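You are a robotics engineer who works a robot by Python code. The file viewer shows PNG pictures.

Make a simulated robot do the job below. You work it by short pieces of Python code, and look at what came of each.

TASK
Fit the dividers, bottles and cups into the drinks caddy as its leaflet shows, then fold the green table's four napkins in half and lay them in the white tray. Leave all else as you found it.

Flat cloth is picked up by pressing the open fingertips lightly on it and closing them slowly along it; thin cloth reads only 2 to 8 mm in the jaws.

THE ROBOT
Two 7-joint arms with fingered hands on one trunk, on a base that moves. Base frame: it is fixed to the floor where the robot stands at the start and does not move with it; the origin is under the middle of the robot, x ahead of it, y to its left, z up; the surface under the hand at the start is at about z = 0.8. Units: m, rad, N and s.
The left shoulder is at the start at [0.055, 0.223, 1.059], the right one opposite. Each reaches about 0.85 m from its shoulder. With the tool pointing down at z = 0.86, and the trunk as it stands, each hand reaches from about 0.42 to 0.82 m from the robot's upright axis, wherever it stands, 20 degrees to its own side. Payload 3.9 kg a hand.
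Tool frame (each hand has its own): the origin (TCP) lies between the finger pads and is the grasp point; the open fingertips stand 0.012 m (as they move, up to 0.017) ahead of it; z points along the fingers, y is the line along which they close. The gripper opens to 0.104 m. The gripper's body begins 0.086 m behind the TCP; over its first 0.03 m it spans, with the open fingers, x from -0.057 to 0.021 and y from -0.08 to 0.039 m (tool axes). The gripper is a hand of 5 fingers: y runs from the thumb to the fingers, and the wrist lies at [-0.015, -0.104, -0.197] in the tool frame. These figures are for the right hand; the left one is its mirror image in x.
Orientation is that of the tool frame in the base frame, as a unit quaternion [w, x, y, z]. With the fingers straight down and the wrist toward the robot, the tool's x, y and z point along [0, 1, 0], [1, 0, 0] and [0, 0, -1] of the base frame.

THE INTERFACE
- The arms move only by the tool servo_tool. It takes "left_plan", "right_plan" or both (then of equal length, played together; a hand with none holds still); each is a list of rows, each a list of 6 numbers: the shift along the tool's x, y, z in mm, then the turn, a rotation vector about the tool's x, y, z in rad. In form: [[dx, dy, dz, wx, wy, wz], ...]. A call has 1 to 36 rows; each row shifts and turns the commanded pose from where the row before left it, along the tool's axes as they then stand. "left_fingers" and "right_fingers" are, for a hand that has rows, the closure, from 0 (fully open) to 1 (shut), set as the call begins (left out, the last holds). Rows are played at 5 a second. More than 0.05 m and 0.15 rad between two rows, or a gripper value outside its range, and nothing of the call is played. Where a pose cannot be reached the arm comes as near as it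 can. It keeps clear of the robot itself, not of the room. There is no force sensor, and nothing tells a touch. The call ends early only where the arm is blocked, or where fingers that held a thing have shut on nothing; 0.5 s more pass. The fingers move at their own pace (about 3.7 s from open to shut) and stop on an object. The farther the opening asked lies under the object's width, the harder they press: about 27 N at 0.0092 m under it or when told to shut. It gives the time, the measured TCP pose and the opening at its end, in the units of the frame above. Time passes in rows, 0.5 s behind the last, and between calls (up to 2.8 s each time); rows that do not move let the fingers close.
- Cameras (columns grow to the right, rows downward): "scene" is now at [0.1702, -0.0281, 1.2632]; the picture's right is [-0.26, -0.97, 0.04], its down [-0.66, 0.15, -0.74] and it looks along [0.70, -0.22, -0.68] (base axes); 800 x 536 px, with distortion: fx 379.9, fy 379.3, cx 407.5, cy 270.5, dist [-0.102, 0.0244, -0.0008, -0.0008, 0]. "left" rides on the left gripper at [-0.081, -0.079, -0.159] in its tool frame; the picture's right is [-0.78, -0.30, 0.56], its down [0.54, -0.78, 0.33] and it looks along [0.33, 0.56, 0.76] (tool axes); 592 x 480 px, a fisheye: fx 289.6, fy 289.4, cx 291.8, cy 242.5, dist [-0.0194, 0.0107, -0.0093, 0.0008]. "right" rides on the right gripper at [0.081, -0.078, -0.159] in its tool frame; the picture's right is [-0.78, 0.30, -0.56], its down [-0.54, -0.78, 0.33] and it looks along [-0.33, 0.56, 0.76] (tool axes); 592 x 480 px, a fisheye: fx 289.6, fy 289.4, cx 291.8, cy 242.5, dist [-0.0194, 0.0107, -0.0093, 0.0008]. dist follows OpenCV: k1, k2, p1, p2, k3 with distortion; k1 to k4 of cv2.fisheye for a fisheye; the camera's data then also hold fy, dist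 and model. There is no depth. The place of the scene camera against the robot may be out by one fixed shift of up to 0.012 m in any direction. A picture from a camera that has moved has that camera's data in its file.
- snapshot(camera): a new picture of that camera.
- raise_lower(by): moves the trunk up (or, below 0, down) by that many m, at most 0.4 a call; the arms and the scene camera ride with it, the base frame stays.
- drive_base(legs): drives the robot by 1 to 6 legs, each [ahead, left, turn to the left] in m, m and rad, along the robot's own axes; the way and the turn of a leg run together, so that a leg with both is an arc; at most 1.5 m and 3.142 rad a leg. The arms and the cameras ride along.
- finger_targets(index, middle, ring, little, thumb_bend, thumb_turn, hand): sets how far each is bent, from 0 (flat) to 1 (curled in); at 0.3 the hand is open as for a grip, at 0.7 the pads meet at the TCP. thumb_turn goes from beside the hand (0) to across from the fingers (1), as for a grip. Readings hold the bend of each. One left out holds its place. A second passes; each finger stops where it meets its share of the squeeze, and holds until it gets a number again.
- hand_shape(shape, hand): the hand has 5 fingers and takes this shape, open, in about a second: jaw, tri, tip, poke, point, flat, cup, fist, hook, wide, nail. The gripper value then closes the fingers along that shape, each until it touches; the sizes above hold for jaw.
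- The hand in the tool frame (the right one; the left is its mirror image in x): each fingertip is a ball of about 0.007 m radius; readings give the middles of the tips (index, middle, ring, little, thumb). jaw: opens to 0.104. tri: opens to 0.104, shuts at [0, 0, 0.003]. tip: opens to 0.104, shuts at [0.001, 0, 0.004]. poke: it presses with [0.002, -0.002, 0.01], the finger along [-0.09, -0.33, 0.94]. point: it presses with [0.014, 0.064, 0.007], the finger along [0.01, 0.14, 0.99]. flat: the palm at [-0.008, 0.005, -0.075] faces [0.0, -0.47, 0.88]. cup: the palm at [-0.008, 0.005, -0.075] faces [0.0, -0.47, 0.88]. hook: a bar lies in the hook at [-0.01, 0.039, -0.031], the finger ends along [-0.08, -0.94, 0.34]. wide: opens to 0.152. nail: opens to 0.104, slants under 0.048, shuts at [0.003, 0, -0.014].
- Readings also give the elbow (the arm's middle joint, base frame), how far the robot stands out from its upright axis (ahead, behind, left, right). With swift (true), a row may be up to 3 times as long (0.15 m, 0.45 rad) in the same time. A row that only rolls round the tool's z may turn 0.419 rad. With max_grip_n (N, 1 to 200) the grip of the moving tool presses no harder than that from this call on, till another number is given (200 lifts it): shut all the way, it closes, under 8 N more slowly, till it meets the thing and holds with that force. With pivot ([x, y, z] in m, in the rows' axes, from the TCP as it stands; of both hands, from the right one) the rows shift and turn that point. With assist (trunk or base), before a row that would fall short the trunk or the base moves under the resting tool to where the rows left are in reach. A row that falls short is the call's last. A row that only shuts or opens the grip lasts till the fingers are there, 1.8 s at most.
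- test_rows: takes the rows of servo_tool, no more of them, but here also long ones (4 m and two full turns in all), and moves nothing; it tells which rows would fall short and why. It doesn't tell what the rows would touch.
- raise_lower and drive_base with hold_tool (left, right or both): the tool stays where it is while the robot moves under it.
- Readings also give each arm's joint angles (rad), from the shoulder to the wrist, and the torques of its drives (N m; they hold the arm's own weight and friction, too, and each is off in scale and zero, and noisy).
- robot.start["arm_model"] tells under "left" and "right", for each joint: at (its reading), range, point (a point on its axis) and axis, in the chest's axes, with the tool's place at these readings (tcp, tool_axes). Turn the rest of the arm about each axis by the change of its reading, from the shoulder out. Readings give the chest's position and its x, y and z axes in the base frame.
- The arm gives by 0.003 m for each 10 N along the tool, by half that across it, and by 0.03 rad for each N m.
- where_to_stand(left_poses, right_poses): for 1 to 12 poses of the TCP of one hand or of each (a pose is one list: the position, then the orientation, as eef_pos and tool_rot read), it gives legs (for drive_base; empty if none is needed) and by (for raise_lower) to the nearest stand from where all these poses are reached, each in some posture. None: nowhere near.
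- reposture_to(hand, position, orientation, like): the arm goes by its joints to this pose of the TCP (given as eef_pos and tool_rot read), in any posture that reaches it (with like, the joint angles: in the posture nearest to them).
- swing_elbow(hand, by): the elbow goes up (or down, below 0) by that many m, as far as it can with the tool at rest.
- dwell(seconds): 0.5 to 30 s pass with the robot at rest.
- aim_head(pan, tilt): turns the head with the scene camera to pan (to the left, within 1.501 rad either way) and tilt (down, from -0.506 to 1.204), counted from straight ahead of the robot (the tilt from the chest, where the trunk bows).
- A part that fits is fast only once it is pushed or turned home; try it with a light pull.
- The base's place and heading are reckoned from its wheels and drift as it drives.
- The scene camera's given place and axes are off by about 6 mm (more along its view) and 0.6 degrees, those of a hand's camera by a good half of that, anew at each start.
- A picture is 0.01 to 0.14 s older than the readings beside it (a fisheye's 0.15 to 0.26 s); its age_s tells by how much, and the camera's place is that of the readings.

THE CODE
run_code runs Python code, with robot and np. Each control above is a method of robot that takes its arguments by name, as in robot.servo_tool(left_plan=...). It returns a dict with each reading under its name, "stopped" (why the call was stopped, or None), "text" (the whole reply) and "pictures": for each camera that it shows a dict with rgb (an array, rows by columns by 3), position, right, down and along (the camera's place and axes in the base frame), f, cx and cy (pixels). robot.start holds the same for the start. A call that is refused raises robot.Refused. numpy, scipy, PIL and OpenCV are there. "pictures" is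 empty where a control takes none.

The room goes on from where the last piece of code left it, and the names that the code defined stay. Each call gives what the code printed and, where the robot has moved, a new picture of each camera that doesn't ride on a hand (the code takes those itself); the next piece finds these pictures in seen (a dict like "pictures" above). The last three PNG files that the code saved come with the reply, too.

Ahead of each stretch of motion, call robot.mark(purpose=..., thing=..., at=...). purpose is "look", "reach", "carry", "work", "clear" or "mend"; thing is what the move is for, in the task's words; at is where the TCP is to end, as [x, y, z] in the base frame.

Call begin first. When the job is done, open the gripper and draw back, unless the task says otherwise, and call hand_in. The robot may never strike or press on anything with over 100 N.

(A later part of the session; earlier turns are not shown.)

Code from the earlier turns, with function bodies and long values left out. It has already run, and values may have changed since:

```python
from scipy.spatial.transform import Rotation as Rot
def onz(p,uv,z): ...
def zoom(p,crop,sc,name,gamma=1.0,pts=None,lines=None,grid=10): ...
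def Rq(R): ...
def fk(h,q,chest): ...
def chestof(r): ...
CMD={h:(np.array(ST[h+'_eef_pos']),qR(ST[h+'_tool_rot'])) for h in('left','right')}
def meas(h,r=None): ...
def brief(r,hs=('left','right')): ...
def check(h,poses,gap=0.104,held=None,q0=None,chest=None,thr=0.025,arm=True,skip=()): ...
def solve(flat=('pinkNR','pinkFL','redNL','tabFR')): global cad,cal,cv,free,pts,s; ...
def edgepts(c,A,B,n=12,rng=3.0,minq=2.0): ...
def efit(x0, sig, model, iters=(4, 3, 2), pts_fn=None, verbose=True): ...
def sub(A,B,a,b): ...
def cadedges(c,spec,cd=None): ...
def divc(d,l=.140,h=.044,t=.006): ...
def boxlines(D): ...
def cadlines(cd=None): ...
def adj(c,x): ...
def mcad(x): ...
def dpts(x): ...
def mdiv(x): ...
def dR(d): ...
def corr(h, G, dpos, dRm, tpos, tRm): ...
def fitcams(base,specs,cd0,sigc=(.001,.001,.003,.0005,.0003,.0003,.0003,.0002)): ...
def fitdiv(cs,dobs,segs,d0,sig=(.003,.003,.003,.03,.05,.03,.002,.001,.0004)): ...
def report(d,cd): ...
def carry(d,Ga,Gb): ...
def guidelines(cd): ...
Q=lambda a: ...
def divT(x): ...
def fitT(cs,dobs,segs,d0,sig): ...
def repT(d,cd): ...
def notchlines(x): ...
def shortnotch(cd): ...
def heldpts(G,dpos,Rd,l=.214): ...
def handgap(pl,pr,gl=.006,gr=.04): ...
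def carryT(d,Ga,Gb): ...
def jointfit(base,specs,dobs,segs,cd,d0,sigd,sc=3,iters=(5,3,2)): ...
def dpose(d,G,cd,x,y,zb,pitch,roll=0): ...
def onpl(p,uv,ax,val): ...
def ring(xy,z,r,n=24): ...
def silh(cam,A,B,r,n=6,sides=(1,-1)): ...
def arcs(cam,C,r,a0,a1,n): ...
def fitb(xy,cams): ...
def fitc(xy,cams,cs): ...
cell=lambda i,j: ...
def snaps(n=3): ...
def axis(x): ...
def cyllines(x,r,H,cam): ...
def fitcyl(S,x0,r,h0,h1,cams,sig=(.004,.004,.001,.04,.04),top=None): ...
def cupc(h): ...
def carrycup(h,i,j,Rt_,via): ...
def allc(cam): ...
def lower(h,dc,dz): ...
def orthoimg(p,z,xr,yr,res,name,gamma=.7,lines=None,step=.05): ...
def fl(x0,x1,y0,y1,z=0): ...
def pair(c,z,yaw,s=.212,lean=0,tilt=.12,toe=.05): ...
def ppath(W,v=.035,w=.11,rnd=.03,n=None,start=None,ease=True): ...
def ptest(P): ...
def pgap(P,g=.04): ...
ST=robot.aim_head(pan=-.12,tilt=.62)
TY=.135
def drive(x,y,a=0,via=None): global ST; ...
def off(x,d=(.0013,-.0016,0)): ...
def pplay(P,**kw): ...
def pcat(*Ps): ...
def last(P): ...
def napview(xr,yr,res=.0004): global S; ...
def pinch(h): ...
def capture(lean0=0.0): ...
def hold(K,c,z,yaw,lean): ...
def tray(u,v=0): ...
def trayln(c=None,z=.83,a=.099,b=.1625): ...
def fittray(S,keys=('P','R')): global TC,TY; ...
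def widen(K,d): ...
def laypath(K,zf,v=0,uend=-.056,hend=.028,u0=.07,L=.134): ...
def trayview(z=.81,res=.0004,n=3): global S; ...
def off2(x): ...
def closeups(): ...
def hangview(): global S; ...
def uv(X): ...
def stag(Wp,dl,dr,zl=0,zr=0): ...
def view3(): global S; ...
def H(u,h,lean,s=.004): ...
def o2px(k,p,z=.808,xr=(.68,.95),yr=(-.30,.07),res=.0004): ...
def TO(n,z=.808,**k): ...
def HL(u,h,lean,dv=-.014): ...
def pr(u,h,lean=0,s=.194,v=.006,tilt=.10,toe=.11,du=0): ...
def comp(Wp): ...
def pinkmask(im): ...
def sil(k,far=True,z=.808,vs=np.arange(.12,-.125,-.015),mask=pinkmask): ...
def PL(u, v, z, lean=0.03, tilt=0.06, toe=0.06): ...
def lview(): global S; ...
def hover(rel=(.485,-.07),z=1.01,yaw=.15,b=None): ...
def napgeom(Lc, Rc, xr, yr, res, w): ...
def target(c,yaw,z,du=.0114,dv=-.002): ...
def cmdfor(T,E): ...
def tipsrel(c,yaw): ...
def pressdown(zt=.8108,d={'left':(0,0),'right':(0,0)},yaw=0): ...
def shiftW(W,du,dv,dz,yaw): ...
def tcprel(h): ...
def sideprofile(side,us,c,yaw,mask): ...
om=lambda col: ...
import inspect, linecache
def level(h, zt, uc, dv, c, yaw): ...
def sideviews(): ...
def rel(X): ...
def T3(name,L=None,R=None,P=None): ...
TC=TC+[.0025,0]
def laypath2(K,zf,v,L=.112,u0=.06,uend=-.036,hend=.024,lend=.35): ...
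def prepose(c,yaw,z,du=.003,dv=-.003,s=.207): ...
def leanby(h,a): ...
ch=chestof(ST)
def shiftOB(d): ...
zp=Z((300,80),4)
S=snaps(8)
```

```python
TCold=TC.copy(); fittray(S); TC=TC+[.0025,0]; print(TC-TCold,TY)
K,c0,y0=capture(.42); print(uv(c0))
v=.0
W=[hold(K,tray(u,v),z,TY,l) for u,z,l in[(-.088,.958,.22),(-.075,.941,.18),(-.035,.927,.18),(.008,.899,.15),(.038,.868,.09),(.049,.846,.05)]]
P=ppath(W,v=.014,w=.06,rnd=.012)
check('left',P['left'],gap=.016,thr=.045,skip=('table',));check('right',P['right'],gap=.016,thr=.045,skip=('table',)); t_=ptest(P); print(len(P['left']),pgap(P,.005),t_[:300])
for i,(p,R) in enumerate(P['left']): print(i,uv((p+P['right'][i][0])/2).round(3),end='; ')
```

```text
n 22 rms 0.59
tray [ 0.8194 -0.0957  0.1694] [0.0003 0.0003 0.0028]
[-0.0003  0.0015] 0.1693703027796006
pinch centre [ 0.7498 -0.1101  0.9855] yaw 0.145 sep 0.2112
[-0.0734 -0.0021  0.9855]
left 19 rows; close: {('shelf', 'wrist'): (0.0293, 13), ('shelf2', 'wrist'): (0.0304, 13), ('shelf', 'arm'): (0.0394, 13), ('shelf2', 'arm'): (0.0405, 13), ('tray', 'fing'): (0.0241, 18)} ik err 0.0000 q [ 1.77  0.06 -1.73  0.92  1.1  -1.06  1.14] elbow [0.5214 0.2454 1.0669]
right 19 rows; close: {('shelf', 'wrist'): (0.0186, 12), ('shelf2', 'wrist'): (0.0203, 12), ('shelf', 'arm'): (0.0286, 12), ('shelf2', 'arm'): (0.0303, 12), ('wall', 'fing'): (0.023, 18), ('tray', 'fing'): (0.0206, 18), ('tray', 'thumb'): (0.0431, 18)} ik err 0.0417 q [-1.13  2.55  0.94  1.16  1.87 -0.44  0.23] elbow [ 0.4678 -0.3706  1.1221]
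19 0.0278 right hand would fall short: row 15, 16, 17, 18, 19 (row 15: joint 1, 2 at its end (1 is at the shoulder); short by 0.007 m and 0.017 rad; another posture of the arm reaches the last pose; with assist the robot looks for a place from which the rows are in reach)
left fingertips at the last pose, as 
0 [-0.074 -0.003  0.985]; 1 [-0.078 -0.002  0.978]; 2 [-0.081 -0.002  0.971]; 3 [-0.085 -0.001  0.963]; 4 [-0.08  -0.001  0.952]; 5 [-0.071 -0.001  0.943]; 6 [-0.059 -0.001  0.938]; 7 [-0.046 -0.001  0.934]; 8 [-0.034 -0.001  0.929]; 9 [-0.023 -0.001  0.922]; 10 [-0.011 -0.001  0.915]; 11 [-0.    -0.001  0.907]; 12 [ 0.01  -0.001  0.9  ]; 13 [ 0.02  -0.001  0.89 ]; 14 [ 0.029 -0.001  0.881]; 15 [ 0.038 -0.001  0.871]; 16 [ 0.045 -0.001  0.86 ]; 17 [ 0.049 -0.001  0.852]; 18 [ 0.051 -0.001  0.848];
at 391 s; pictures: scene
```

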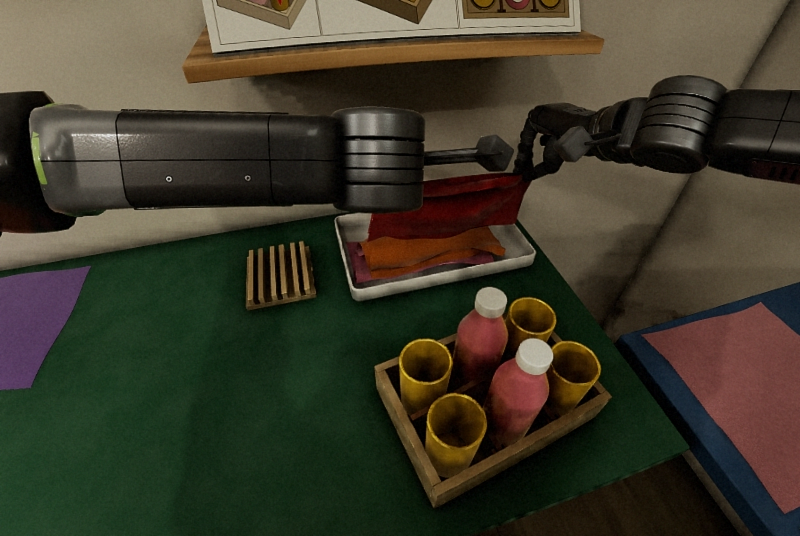

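```python
for le in(.2,.26,.32):
    W=[hold(K,tray(u,v),z,TY,l) for u,z,l in[(-.088,.958,.3),(-.075,.941,.28),(-.035,.927,.3),(.008,.899,max(le,.28)),(.036,.868,le),(.046,.846,le)]]
    P=ppath(W,v=.014,w=.06,rnd=.012)
    check('left',P['left'],gap=.016,thr=.045,skip=('table',));check('right',P['right'],gap=.016,thr=.045,skip=('table',)); t_=ptest(P); print(le,len(P['left']),pgap(P,.005),t_[:200])
```

```text
left 17 rows; close: {('tray', 'fing'): (0.0256, 16)} ik err 0.0000 q [ 1.79  0.11 -1.81  1.11  0.9  -1.03  1.38] elbow [0.5208 0.2622 1.0716]
right 17 rows; close: {('shelf', 'wrist'): (0.0437, 11), ('tray', 'fing'): (0.0246, 16), ('wall', 'fing'): (0.0335, 16), ('tray', 'thumb'): (0.0427, 16)} ik err 0.0241 q [-1.13  2.55  0.89  1.19  1.74 -0.31  0.35] elbow [ 0.4677 -0.3711  1.1213]
0.2 17 0.0278 right hand would fall short: row 15, 16 (row 15: joint 1, 2 at its end (1 is at the shoulder); short by 0.014 m and 0.017 rad; another posture of the arm reaches the last pose; with assist the robot l
left 17 rows; close: {('tray', 'fing'): (0.0262, 16)} ik err 0.0000 q [ 1.79  0.12 -1.84  1.16  0.81 -1.04  1.46] elbow [0.5205 0.2658 1.0716]
right 17 rows; close: {('shelf', 'wrist'): (0.0449, 10), ('wall', 'fing'): (0.0367, 16), ('tray', 'fing'): (0.0255, 16), ('tray', 'thumb'): (0.0426, 16)} ik err 0.0188 q [-1.13  2.55  0.87  1.21  1.63 -0.25  0.46] elbow [ 0.4676 -0.3713  1.121 ]
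0.26 17 0.0278 right hand would fall short: row 15, 16, 17 (row 15: joint 1, 2 at its end (1 is at the shoulder); short by 0.004 m and 0.0 rad; another posture of the arm reaches the last pose; with assist the robot
left 17 rows; close: {('tray', 'fing'): (0.0268, 16)} ik err 0.0000 q [ 1.79  0.13 -1.86  1.2   0.73 -1.05  1.54] elbow [0.5204 0.2683 1.0711]
right 17 rows; close: {('tray', 'fing'): (0.0264, 16), ('wall', 'fing'): (0.0402, 16), ('tray', 'thumb'): (0.0424, 16)} ik err 0.0141 q [-1.13  2.55  0.85  1.23  1.44 -0.19  0.66] elbow [ 0.4676 -0.3715  1.1206]
0.32 17 0.0278 right hand would fall short: row 16, 17 (row 16: joint 1, 2 at its end (1 is at the shoulder); short by 0.004 m and 0.0 rad; another posture of the arm reaches the last pose; with assist the robot loo
at 391 s; pictures: scene
```

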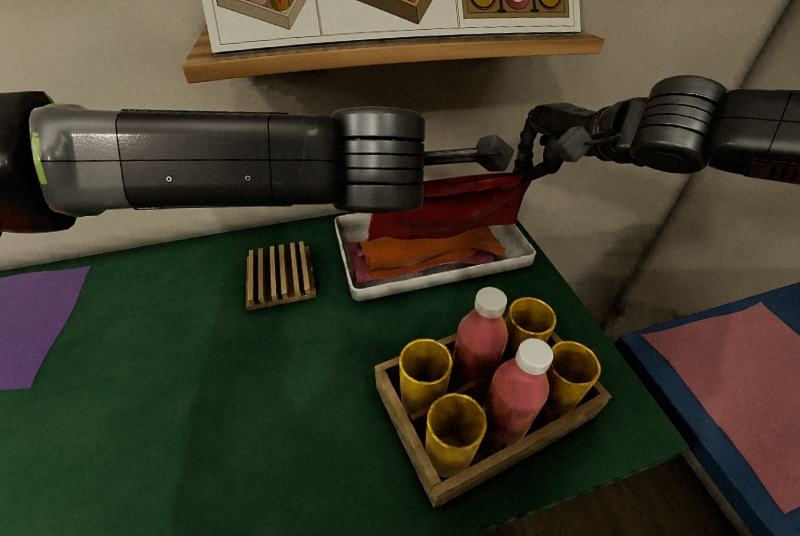

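```python
print({k:ST[k] for k in ST if 'stand' in k or 'out' in k})
for dx in(.02,.03,.04):
  for le in(.1,.2):
    W=[hold(K,tray(u,v)-[dx,0],z,TY,l) for u,z,l in[(-.035,.927,.3),(.008,.899,.26),(.036,.868,le+.05),(.046,.846,le),(.05,.835,le),(.066,.86,le)]]
    P=ppath(W,v=.02,w=.06,rnd=.012)
    print(dx,le,ptest(P)[:150].replace('\n',' '))
```

```text
{'stands out': [0.67, 0.42, 0.34, 0.55]}
0.02 0.1 right hand would fall short: row 10, 11, 12 (row 10: joint 1, 2 at its end (1 is at the shoulder); short by 0.014 m and 0.035 rad; another posture of 
0.02 0.2 right hand would fall short: row 11, 12 (row 11: joint 1, 2 at its end (1 is at the shoulder); short by 0.011 m and 0.0 rad; another posture of the ar
0.03 0.1 right hand would fall short: row 10, 11, 12 (row 10: joint 1, 2 at its end (1 is at the shoulder); short by 0.004 m and 0.0 rad; another posture of th
0.03 0.2 right hand would fall short: row 12 (row 12: joint 1, 2 at its end (1 is at the shoulder); short by 0.007 m and 0.0 rad; another posture of the arm re
0.04 0.1 right hand would fall short: row 11, 12 (row 11: joint 1, 2 at its end (1 is at the shoulder); short by 0.007 m and 0.0 rad; another posture of the ar
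0.04 0.2 every row is in reach left fingertips at the last pose, as now bent (base frame): [[0.828, 0.008, 0.859], [0.837, 0.027, 0.859], [0.808, 0.044, 0.925]
at 391 s; pictures: scene
```

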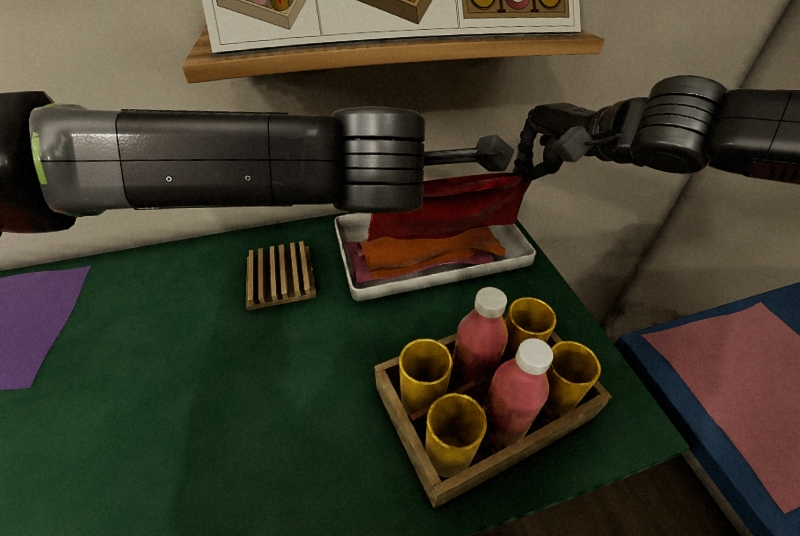

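```python
def simshift(Ws,d): return [{h:(w[h][0]-d,w[h][1]) for h in w} for w in Ws]
for d in([0,0,-.04],[0,0,.04],[0,.05,0],[.02,.04,0],[.03,.03,0],[.025,.05,0]):
  for le in(.1,.2):
    W=[hold(K,tray(u,v),z,TY,l) for u,z,l in[(-.035,.927,.3),(.008,.899,.26),(.036,.868,le+.05),(.046,.846,le),(.05,.835,le),(.066,.86,le)]]
    P=ppath(simshift(W,np.array(d)),v=.02,w=.06,rnd=.012)
    print(d,le,ptest(P)[:130].replace('\n',' '))
```

```text
[0, 0, -0.04] 0.1 right hand would fall short: row 8, 9, 10, 11 (row 8: joint 1, 2 at its end (1 is at the shoulder); short by 0.006 m and 0.017 rad
[0, 0, -0.04] 0.2 right hand would fall short: row 9, 10, 11 (row 9: joint 1, 2 at its end (1 is at the shoulder); short by 0.009 m and 0.017 rad; a
[0, 0, 0.04] 0.1 right hand would fall short: row 11, 12, 13, 15 (row 11: joint 1, 2 at its end (1 is at the shoulder); short by 0.02 m and 0.052 r
[0, 0, 0.04] 0.2 right hand would fall short: row 11, 12, 13, 15 (row 11: joint 1, 2 at its end (1 is at the shoulder); short by 0.013 m and 0.0 ra
[0, 0.05, 0] 0.1 right hand would fall short: row 11, 12, 13 (row 11: joint 1, 2 at its end (1 is at the shoulder); short by 0.019 m and 0.035 rad;
[0, 0.05, 0] 0.2 right hand would fall short: row 11, 12, 13 (row 11: joint 1, 2 at its end (1 is at the shoulder); short by 0.004 m and 0.0 rad; a
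[0.02, 0.04, 0] 0.1 right hand would fall short: row 11, 12 (row 11: joint 1, 2 at its end (1 is at the shoulder); short by 0.012 m and 0.017 rad; ano
[0.02, 0.04, 0] 0.2 right hand would fall short: row 13 (row 13: joint 1, 2 at its end (1 is at the shoulder); short by 0.008 m and 0.0 rad; another p
[0.03, 0.03, 0] 0.1 right hand would fall short: row 11, 12 (row 11: joint 1, 2 at its end (1 is at the shoulder); short by 0.006 m and 0.0 rad; anoth
[0.03, 0.03, 0] 0.2 every row is in reach left fingertips at the last pose, as now bent (base frame): [[0.838, -0.022, 0.859], [0.847, -0.003, 0.86], 
[0.025, 0.05, 0] 0.1 right hand would fall short: row 12, 13 (row 12: joint 1, 2 at its end (1 is at the shoulder); short by 0.006 m and 0.0 rad; anoth
[0.025, 0.05, 0] 0.2 every row is in reach left fingertips at the last pose, as now bent (base frame): [[0.843, -0.042, 0.859], [0.852, -0.023, 0.86],
at 391 s; pictures: scene
```

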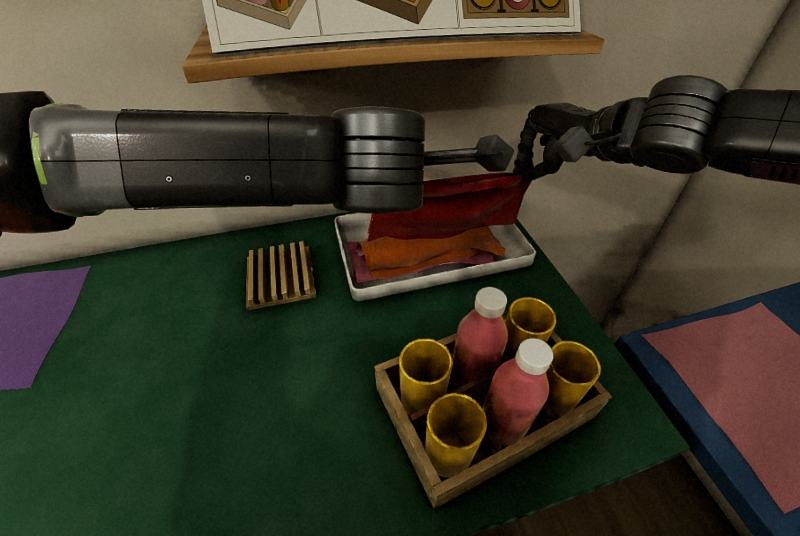

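```python
from scipy.optimize import least_squares
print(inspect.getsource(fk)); 
AM=robot.start['arm_model']['right']; 
rng=np.array([j['range'] for j in (AM['joints'] if isinstance(AM,dict) and 'joints' in AM else AM)]) if True else None
print(rng.T)
ch=chestof(ST)
def solve(h,p,R,ze,q0):
    def f(q):
        a=fk(h,q,ch); return np.r_[(a[0]-p)*10,Rot.from_matrix(a[1]@R.T).as_rotvec(),(a[2][3][2]-ze)*3]
    r=least_squares(f,q0); return r.x,np.abs(r.fun).max()
for u,z,l in[(-.074,.985,.42),(0.,.905,.25),(.046,.846,.15),(.066,.86,.15)]:
    p,R=hold(K,tray(u,0),z,TY,l)['right']; q=np.array([-1.,2.4,.9,1.4,1.2,-.4,.8])
    for ze in(1.16,1.13,1.10,1.07,1.04,1.01):
        q,e=solve('right',p,R,ze,q); print(u,ze,q.round(2),round(e,3),'OK' if np.all((q>rng[:,0])&(q<rng[:,1])) and e<.01 else '')
```

```text
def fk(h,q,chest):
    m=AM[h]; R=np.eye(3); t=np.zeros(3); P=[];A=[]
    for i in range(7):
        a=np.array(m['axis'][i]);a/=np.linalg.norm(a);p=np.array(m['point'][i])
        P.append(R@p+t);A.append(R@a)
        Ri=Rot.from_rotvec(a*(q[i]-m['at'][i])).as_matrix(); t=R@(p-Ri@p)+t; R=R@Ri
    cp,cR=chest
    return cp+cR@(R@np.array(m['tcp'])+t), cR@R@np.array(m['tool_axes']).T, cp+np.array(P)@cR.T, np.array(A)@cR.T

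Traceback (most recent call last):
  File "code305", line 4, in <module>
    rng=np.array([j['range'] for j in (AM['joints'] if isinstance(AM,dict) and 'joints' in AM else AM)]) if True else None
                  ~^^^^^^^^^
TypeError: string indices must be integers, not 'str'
at 391 s; pictures: none, as the robot has not moved
```

```python
AM=robot.start['arm_model']
print(fk('right',np.array(ST['right_joint angles']),chestof(ST))[0],meas('right')[0])
rngR=np.array(AM['right']['range']); print(rngR.T)
ch=chestof(ST)
def solve(h,p,R,ze,q0):
    def f(q):
        a=fk(h,q,ch); return np.r_[(a[0]-p)*10,Rot.from_matrix(a[1]@R.T).as_rotvec(),(a[2][3][2]-ze)*3]
    r=least_squares(f,q0); return r.x,np.abs(r.fun).max()
for u,z,l in[(-.074,.985,.42),(0.,.905,.25),(.046,.846,.15),(.066,.86,.15)]:
    p,R=hold(K,tray(u,0),z,TY,l)['right']; q=np.array([-1.,2.4,.9,1.4,1.2,-.4,.8])
    for ze in(1.16,1.13,1.10,1.07,1.04,1.01):
        q,e=solve('right',p,R,ze,q); print(u,ze,q.round(2),round(e,3),'OK' if np.all((q>rngR[:,0])&(q<rngR[:,1])) and e<.01 else '')
```

```text
[ 0.7666 -0.2131  0.9905] [ 0.7683 -0.2138  0.9893]
[[-1.1519 -0.4014 -2.5656  0.0349 -2.8623 -2.0071 -3.002 ]
 [ 2.9671  2.5656  2.5656  2.5133  2.8623  2.0071  3.002 ]]
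-0.074 1.16 [-0.81  2.17  0.98  1.78  1.17 -0.51  0.83] 0.0 OK
-0.074 1.13 [-0.97  2.13  1.21  1.78  1.15 -0.61  0.75] 0.0 OK
-0.074 1.1 [-1.16  2.1   1.46  1.78  1.13 -0.71  0.68] 0.0 
-0.074 1.07 [-1.35  2.1   1.71  1.78  1.1  -0.81  0.61] 0.0 
-0.074 1.04 [-1.54  2.13  1.96  1.78  1.07 -0.9   0.55] 0.0 
-0.074 1.01 [-1.7   2.18  2.19  1.78  1.03 -1.    0.48] 0.0 
0.0 1.16 [-0.97  2.49  0.85  1.35  1.69 -0.38  0.45] 0.0 OK
0.0 1.13 [-1.08  2.42  1.07  1.35  1.54 -0.5   0.46] 0.0 OK
0.0 1.1 [-1.21  2.38  1.3   1.35  1.42 -0.61  0.44] 0.0 
0.0 1.07 [-1.35  2.37  1.53  1.35  1.32 -0.71  0.41] 0.0 
0.0 1.04 [-1.49  2.37  1.75  1.35  1.23 -0.82  0.36] 0.0 
0.0 1.01 [-1.62  2.4   1.98  1.35  1.14 -0.92  0.31] 0.0 
0.046 1.16 [-1.02  2.91  0.26  0.95  3.38 -0.33 -0.73] 0.0 
0.046 1.13 [-1.12  2.73  0.7   0.95  2.42 -0.39 -0.13] 0.0 
0.046 1.1 [-1.23  2.65  1.02  0.95  1.98 -0.5   0.06] 0.0 
0.046 1.07 [-1.35  2.6   1.3   0.95  1.7  -0.62  0.12] 0.0 
0.046 1.04 [-1.47  2.59  1.58  0.95  1.49 -0.73  0.13] 0.0 
0.046 1.01 [-1.59  2.6   1.86  0.95  1.3  -0.84  0.1 ] 0.0 
0.066 1.16 [-1.05  3.06 -0.03  0.82  3.87 -0.47 -0.93] 0.018 
0.066 1.13 [-1.13  3.28 -0.63  0.79  4.61 -0.71 -1.11] 0.0 
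0.066 1.1 [-1.24  3.38 -1.02  0.79  4.96 -0.87 -1.1 ] 0.0 
0.066 1.07 [-1.35  3.42 -1.34  0.79  5.22 -0.99 -1.04] 0.0 
0.066 1.04 [-1.47  3.43 -1.65  0.79  5.45 -1.08 -0.96] 0.0 
0.066 1.01 [-1.58  3.4  -1.96  0.79  5.68 -1.16 -0.86] 0.0
at 391 s; pictures: none, as the robot has not moved
```

```python
robot.mark(purpose='carry',thing='red napkin',at=meas('right')[0].tolist())
old={h:meas(h) for h in CMD}
ST=robot.drive_base(legs=[[.033,.033,0.]],hold_tool='both')
print(ST['stopped'],ST['robot x, y, heading']); brief(ST)
for h in CMD: print(h,(meas(h)[0]-old[h][0]).round(4))
```

```text
None [0.1689, 0.0521, 0.004]
left pos [ 0.7329 -0.0092  0.9868] err mm [ 0.2 -3.1 -0.7] rot err [-0.002  0.008 -0.003] gap 0.0 elbow [0.533, 0.303, 1.166] 
   q [2.082, 0.14, -1.717, 1.756, 0.834, -1.513, 1.738] tq [16.57, 2.36, 4.51, -2.13, -1.12, -0.74, -0.2]
right pos [ 0.7682 -0.2168  0.9887] err mm [-0.5 -0.9  0.5] rot err [ 0.001  0.002 -0.007] gap 0.0 elbow [0.354, -0.447, 1.179] 
   q [-0.555, 2.096, 0.716, 1.906, 1.15, -0.468, 0.897] tq [12.27, 5.9, 6.65, -3.39, -0.54, 0.31, -0.08]
left [ 0.0003 -0.0035 -0.0007]
right [-0.0001 -0.003  -0.0006]
at 393 s; pictures: scene
```

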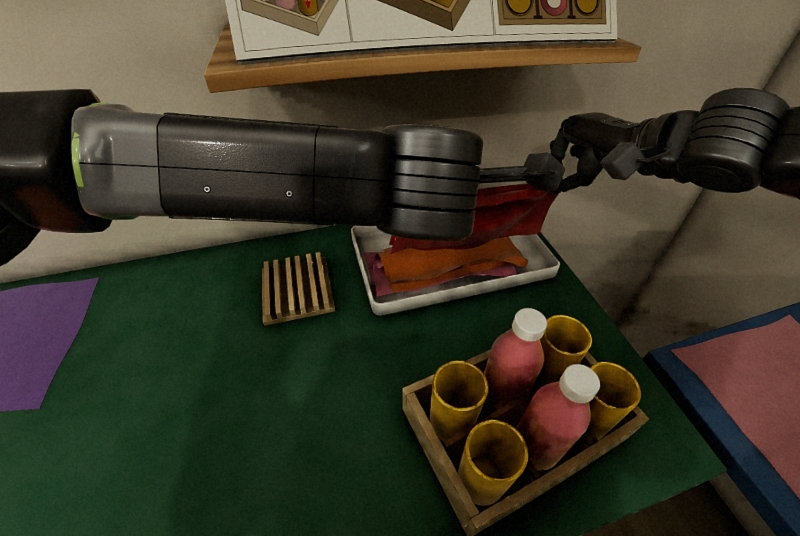

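```python
S=snaps(3); TCold=TC.copy(); fittray(S); TC=TC+[.0025,0]; print(TC-TCold,TY)
K,c0,y0=capture(.42); print(uv(c0))
v=.002; le=.18
W=[hold(K,tray(u,v),z,TY,l) for u,z,l in[(-.088,.958,.28),(-.075,.941,.24),(-.035,.927,.27),(.008,.899,.25),(.036,.868,le+.03),(.046,.846,le)]]
P=ppath(W,v=.014,w=.06,rnd=.012)
check('left',P['left'],gap=.016,thr=.045,skip=('table',));check('right',P['right'],gap=.016,thr=.045,skip=('table',))
P2=pcat(P,ppath([hold(K,tray(.05,v),.835,TY,le),hold(K,tray(.066,v),.86,TY,le+.03)],v=.02,start=last(P)))
t_=ptest(P2); print(len(P['left']),pgap(P,.005),t_[:200])
for i,(p,R) in enumerate(P['left']): print(i,uv((p+P['right'][i][0])/2).round(3),end='; ')
```

```text
n 20 rms 0.8
tray [ 0.8189 -0.0945  0.1708] [0.0002 0.0004 0.0027]
[-0.0005  0.0012] 0.1708405700179416
pinch centre [ 0.7499 -0.1134  0.9848] yaw 0.143 sep 0.2107
[-0.0736 -0.0064  0.9848]
left 17 rows; close: {('tray', 'fing'): (0.0218, 16), ('tray', 'thumb'): (0.0407, 16)} ik err 0.0000 q [ 1.8   0.1  -1.8   1.22  0.88 -1.13  1.47] elbow [0.5532 0.2895 1.0751]
right 17 rows; close: {('shelf', 'wrist'): (0.0379, 10), ('shelf2', 'wrist'): (0.0398, 10), ('wall', 'fing'): (0.0321, 16), ('tray', 'fing'): (0.0243, 16)} ik err 0.0000 q [-1.13  2.51  0.92  1.19  1.85 -0.4   0.21] elbow [ 0.4947 -0.3502  1.1196]
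17 0.0278 every row is in reach
left fingertips at the last pose, as now bent (base frame): [[0.867, 0.012, 0.859], [0.875, 0.031, 0.86], [0.846, 0.048, 0.924], [0.842, 0.06, 0.928], [0.863, 0.022, 0.858]]
righ
0 [-0.075 -0.003  0.983]; 1 [-0.08   0.     0.974]; 2 [-0.085  0.004  0.963]; 3 [-0.079  0.004  0.951]; 4 [-0.068  0.004  0.942]; 5 [-0.055  0.004  0.937]; 6 [-0.041  0.004  0.933]; 7 [-0.029  0.004  0.927]; 8 [-0.017  0.004  0.919]; 9 [-0.005  0.004  0.912]; 10 [0.006 0.004 0.904]; 11 [0.016 0.004 0.894]; 12 [0.026 0.004 0.884]; 13 [0.035 0.004 0.873]; 14 [0.042 0.004 0.861]; 15 [0.046 0.004 0.853]; 16 [0.048 0.004 0.849];
at 395 s; pictures: scene
```

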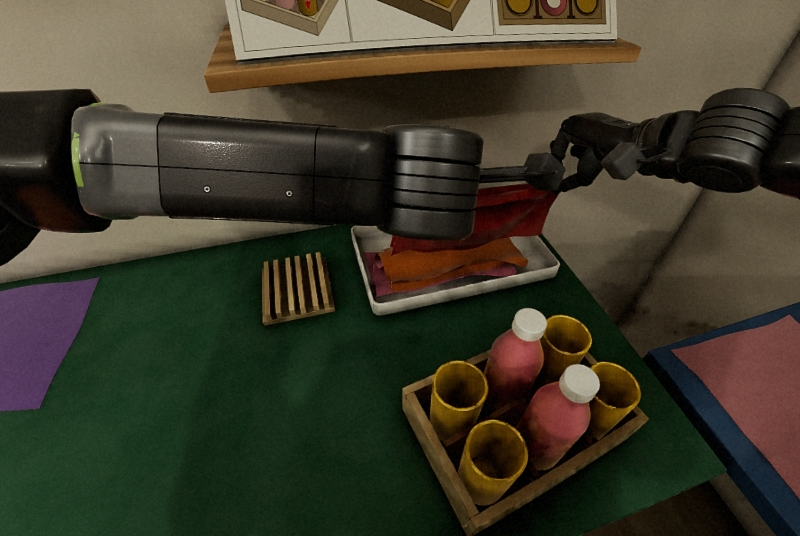

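```python
W=[hold(K,tray(u,v),z,TY+a,l) for u,z,l,a in[(-.09,.95,.28,.08),(-.083,.926,.24,.08),(-.04,.917,.26,.04),(.005,.895,.25,0),(.036,.866,le+.03,0),(.046,.846,le,0)]]
P=ppath(W,v=.013,w=.06,rnd=.012)
check('left',P['left'],gap=.016,thr=.04,skip=('table',));check('right',P['right'],gap=.016,thr=.04,skip=('table',))
t_=ptest(P); print(len(P['left']),pgap(P,.005),t_[:60]); assert t_.startswith('every')
us=[uv((p+P['right'][i][0])/2) for i,(p,R) in enumerate(P['left'])]; print(np.round(us,3))
n1=next(i for i,x in enumerate(us) if x[0]>.022)+1
robot.mark(purpose='carry',thing='red napkin',at=P['right'][-1][0].tolist())
pplay({h:P[h][:n1] for h in P}); print(n1)
```

```text
left 20 rows; close: {('tray', 'fing'): (0.0218, 19)} ik err 0.0000 q [ 1.8   0.1  -1.8   1.22  0.88 -1.13  1.47] elbow [0.5532 0.2894 1.0756]
right 20 rows; close: {('wall', 'fing'): (0.0321, 19), ('tray', 'fing'): (0.0243, 19)} ik err 0.0001 q [-1.13  2.51  0.92  1.19  1.85 -0.4   0.21] elbow [ 0.4947 -0.3502  1.1196]
20 0.0276 every row is in reach
left fingertips at the last pose, as n
[[-0.074 -0.003  0.984]
 [-0.078 -0.001  0.975]
 [-0.083  0.001  0.965]
 [-0.087  0.004  0.954]
 [-0.086  0.004  0.943]
 [-0.081  0.004  0.931]
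 [-0.07   0.004  0.926]
 [-0.058  0.004  0.924]
 [-0.046  0.004  0.921]
 [-0.035  0.004  0.918]
 [-0.024  0.004  0.912]
 [-0.012  0.004  0.907]
 [-0.001  0.004  0.902]
 [ 0.009  0.004  0.895]
 [ 0.018  0.004  0.887]
 [ 0.027  0.004  0.879]
 [ 0.036  0.004  0.87 ]
 [ 0.042  0.004  0.86 ]
 [ 0.046  0.004  0.852]
 [ 0.048  0.004  0.849]]
left pos [0.824  0.0142 0.8786] err mm [-1.1 -4.2 -1.6] rot err [ 0.     0.004 -0.005] gap 0.0 elbow [0.55, 0.3, 1.094] 
   q [1.861, 0.129, -1.777, 1.37, 0.853, -1.225, 1.539] tq [19.65, 1.72, 4.35, -0.93, -1.14, -0.47, -0.17]
right pos [ 0.869  -0.191   0.8777] err mm [-0.6 -1.1  0.5] rot err [ 0.002  0.001 -0.002] gap 0.0 elbow [0.472, -0.364, 1.155] 
   q [-0.972, 2.463, 0.785, 1.365, 1.752, -0.332, 0.384] tq [17.97, 1.51, 5.51, -3.5, -0.41, 0.82, 0.01]
16
at 398 s; pictures: scene
```

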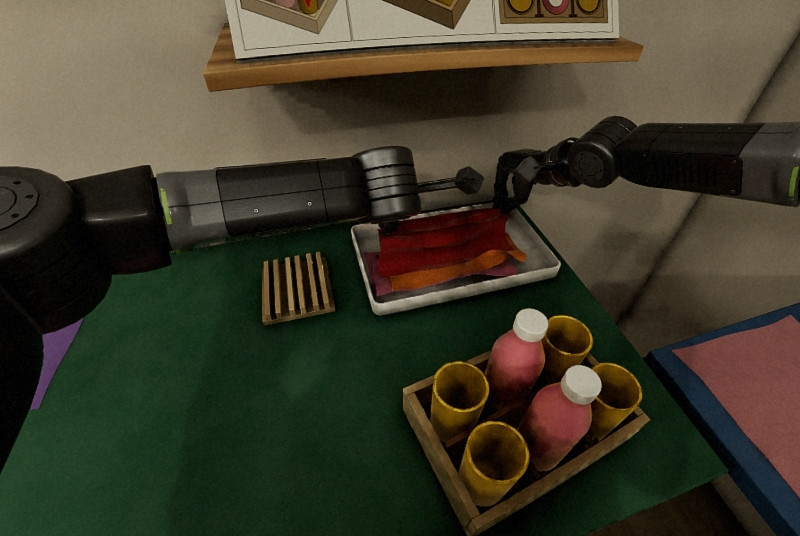

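```python
view3(); print({k:ST[k] for k in ST if 'gap' in k})
```

```text
{'left_finger_gap': 0.0, 'right_finger_gap': 0.0}
at 398 s; pictures: L.png, R.png, P.png
```

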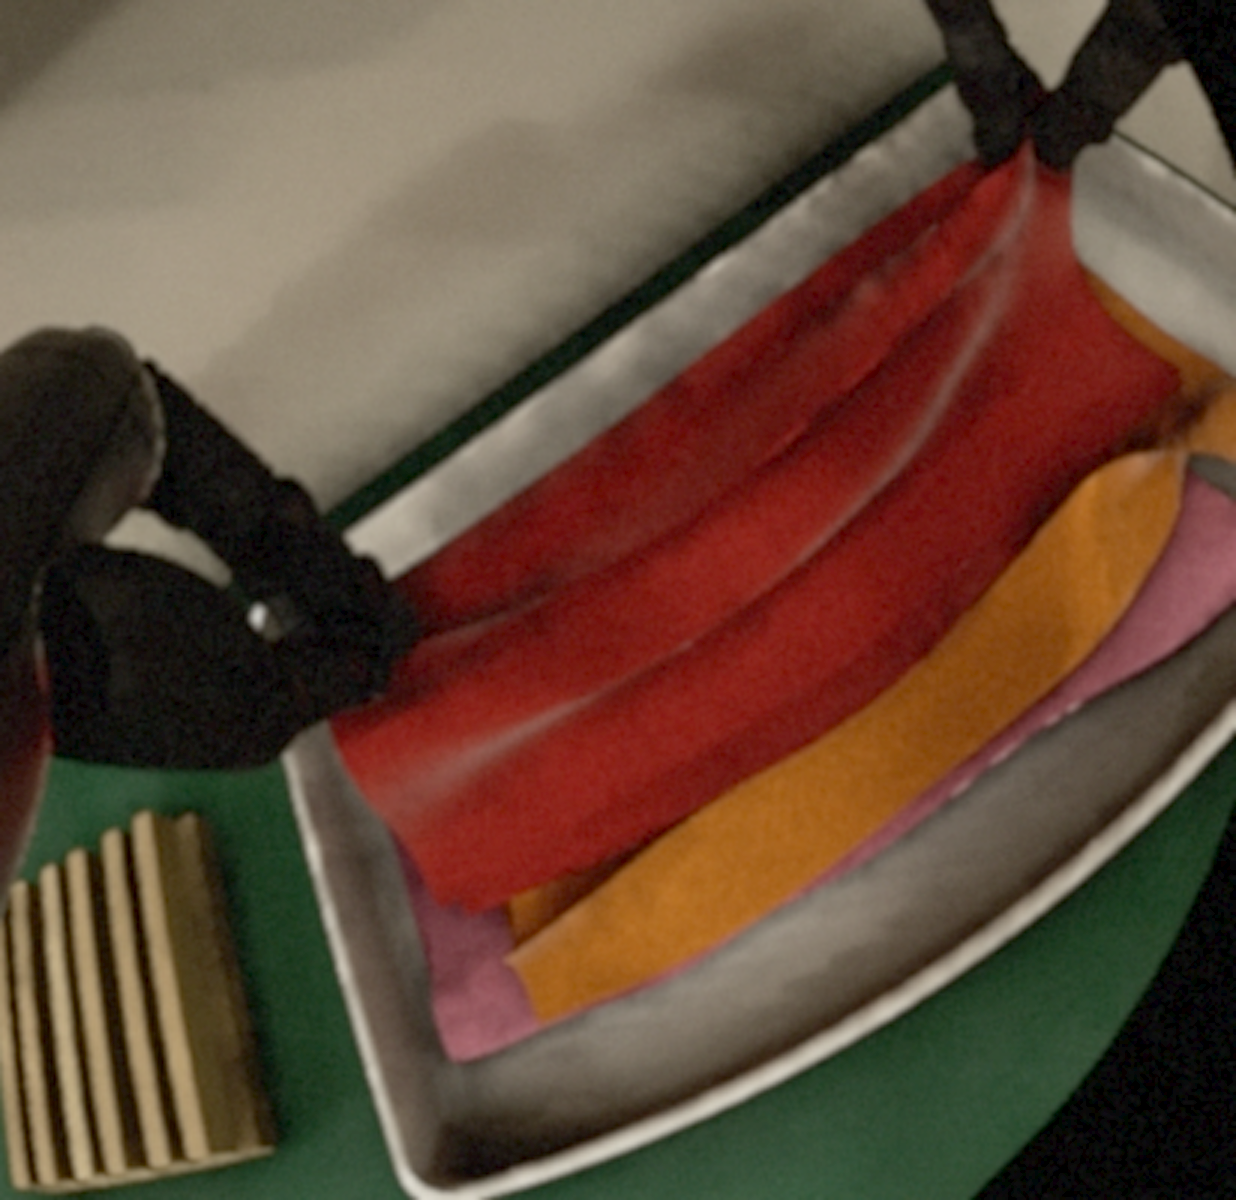

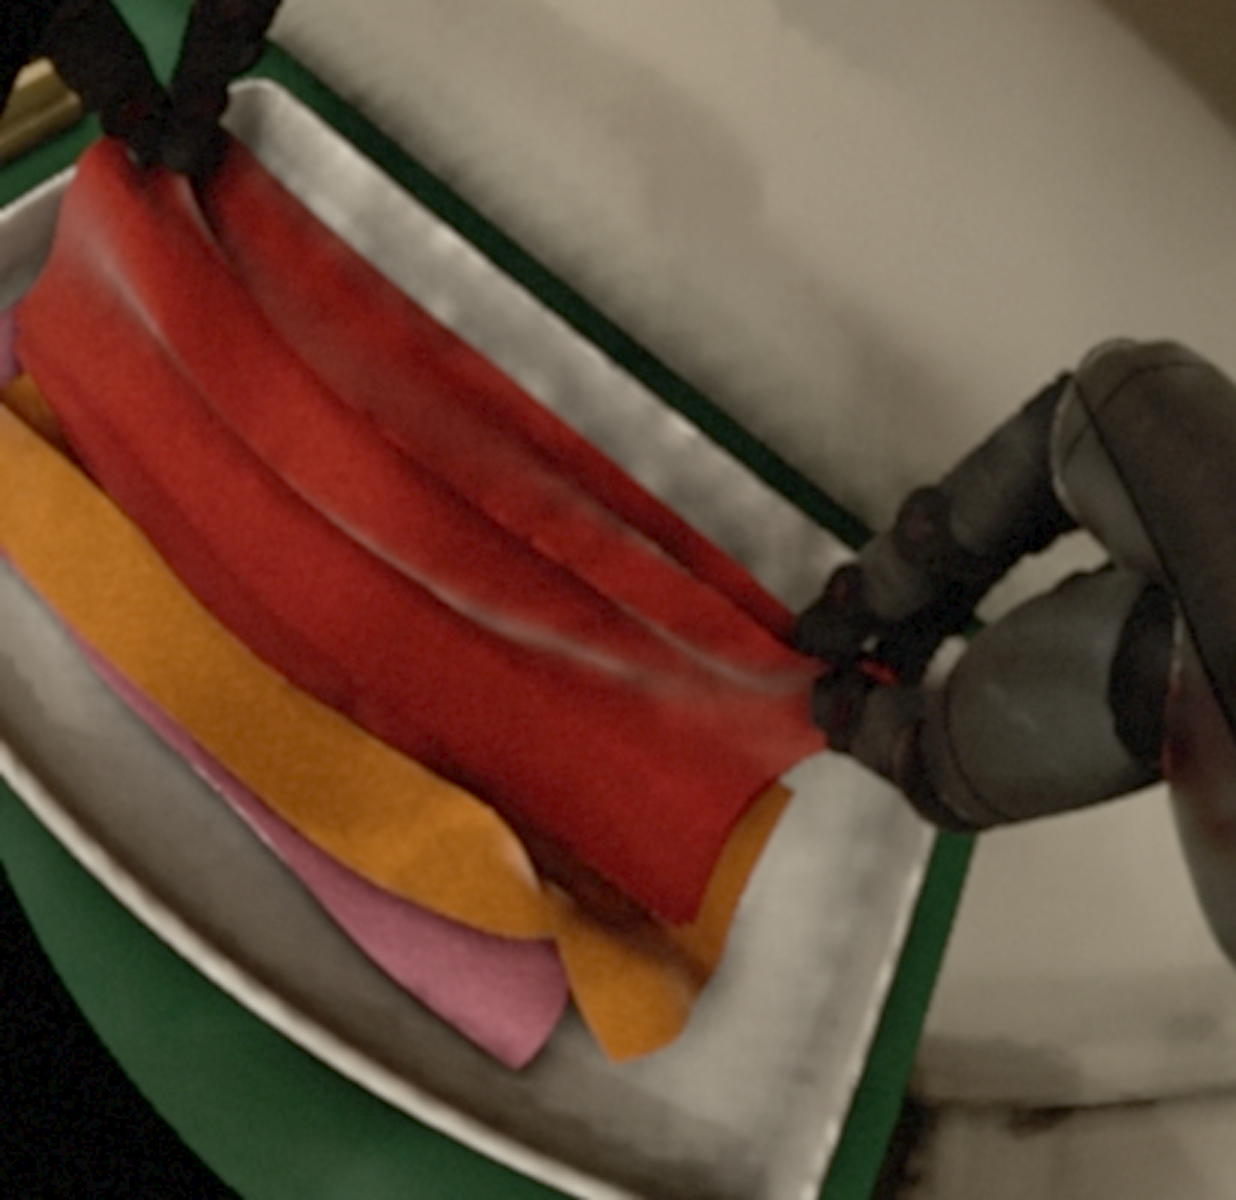

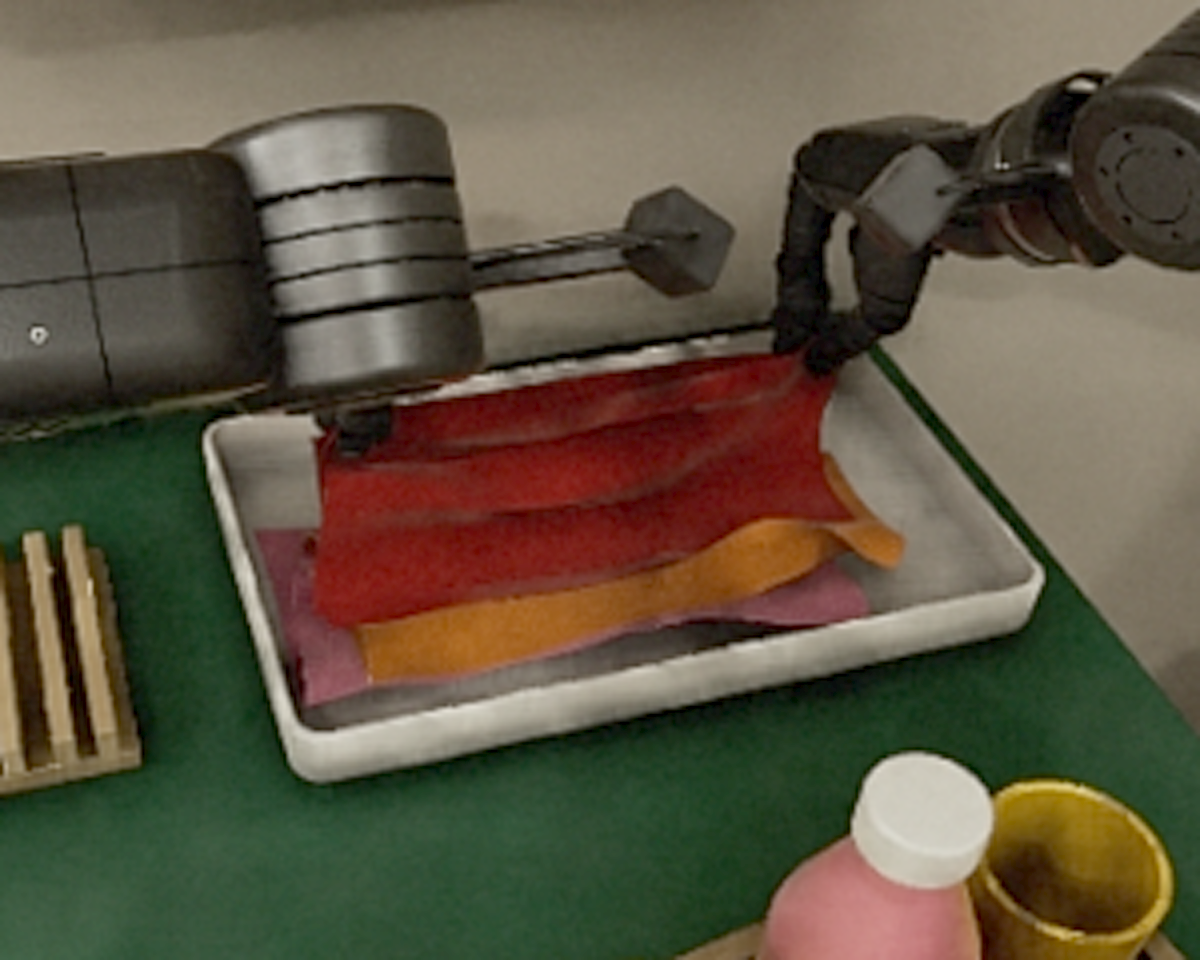

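```python
for le in(.2,.25,.3):
    W=[hold(K,tray(u,v+.002),z,TY,l) for u,z,l in[(.046,.862,le+.02),(.056,.846,le),(.058,.836,le)]]
    P=ppath(W,v=.011,w=.06,rnd=.008)
    P2=pcat(P,ppath([hold(K,tray(.066,v),.85,TY,le+.02),hold(K,tray(.068,v),.875,TY,le+.1)],v=.02,start=last(P)))
    t_=ptest(P2); print(le,len(P['left']),t_[:120])
    if t_.startswith('every'): break
check('left',P2['left'],gap=.022,thr=.04,skip=('table',));check('right',P2['right'],gap=.022,thr=.04,skip=('table',))
```

```text
0.2 7 every row is in reach
left fingertips at the last pose, as now bent (base frame): [[0.869, 0.013, 0.874], [0.877, 0.031,
left 11 rows; close: {('tray', 'fing'): (0.0126, 6), ('tray', 'thumb'): (0.0365, 6), ('wall', 'fing'): (0.0376, 8)} ik err 0.0000 q [ 1.83  0.1  -1.8   1.22  0.78 -1.12  1.5 ] elbow [0.5538 0.2896 1.0839]
right 11 rows; close: {('wall', 'fing'): (0.0143, 8), ('tray', 'fing'): (0.0069, 6), ('tray', 'thumb'): (0.0384, 8)} ik err 0.0032 q [-1.07  2.53  0.84  1.19  1.85 -0.27  0.25] elbow [ 0.4954 -0.3447  1.134 ]
at 398 s; pictures: scene
```

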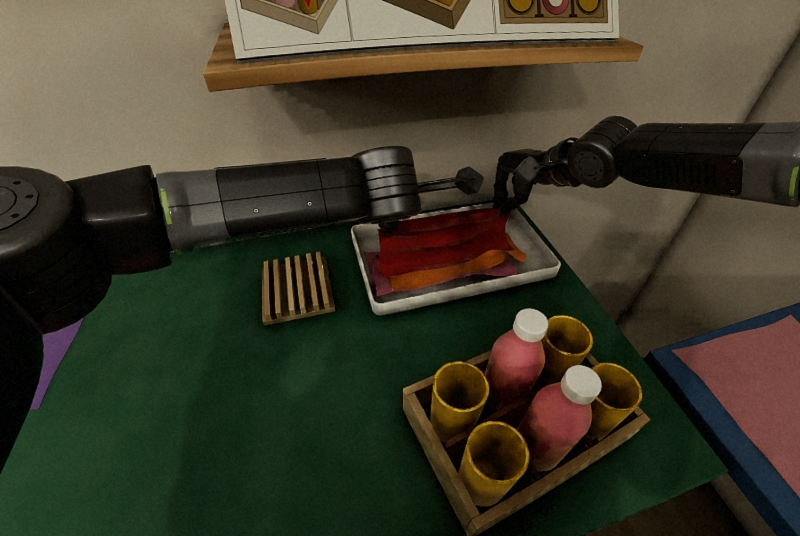

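```python
pplay(P); print(uv(pinch('left')),uv(pinch('right')))
```

```text
left pos [0.8576 0.022  0.8371] err mm [-0.7 -4.1 -1.9] rot err [-0.004  0.008 -0.006] gap 0.0 elbow [0.553, 0.287, 1.068] 
   q [1.775, 0.091, -1.803, 1.183, 0.852, -1.094, 1.461] tq [20.1, 0.62, 3.5, -1.08, -1.11, -0.3, -0.18]
right pos [ 0.8997 -0.1839  0.8391] err mm [-0.3 -1.3  0.7] rot err [-0.     0.002 -0.005] gap 0.0 elbow [0.5, -0.342, 1.117] 
   q [-1.152, 2.539, 0.897, 1.161, 1.862, -0.353, 0.216] tq [19.24, 0.79, 5.46, -3.59, -0.32, 0.86, 0.02]
[0.0569 0.1085 0.8343] [ 0.0581 -0.1019  0.8362]
at 400 s; pictures: scene
```

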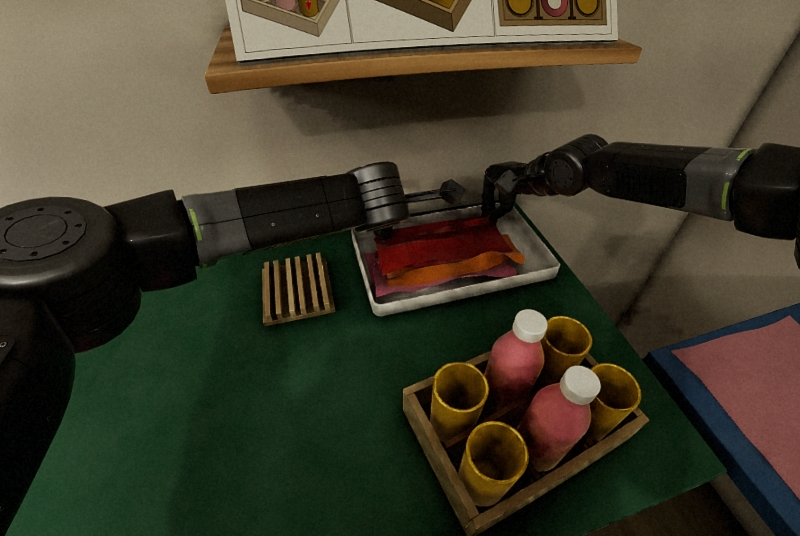

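```python
view3()
```

```text
at 400 s; pictures: L.png, R.png, P.png
```

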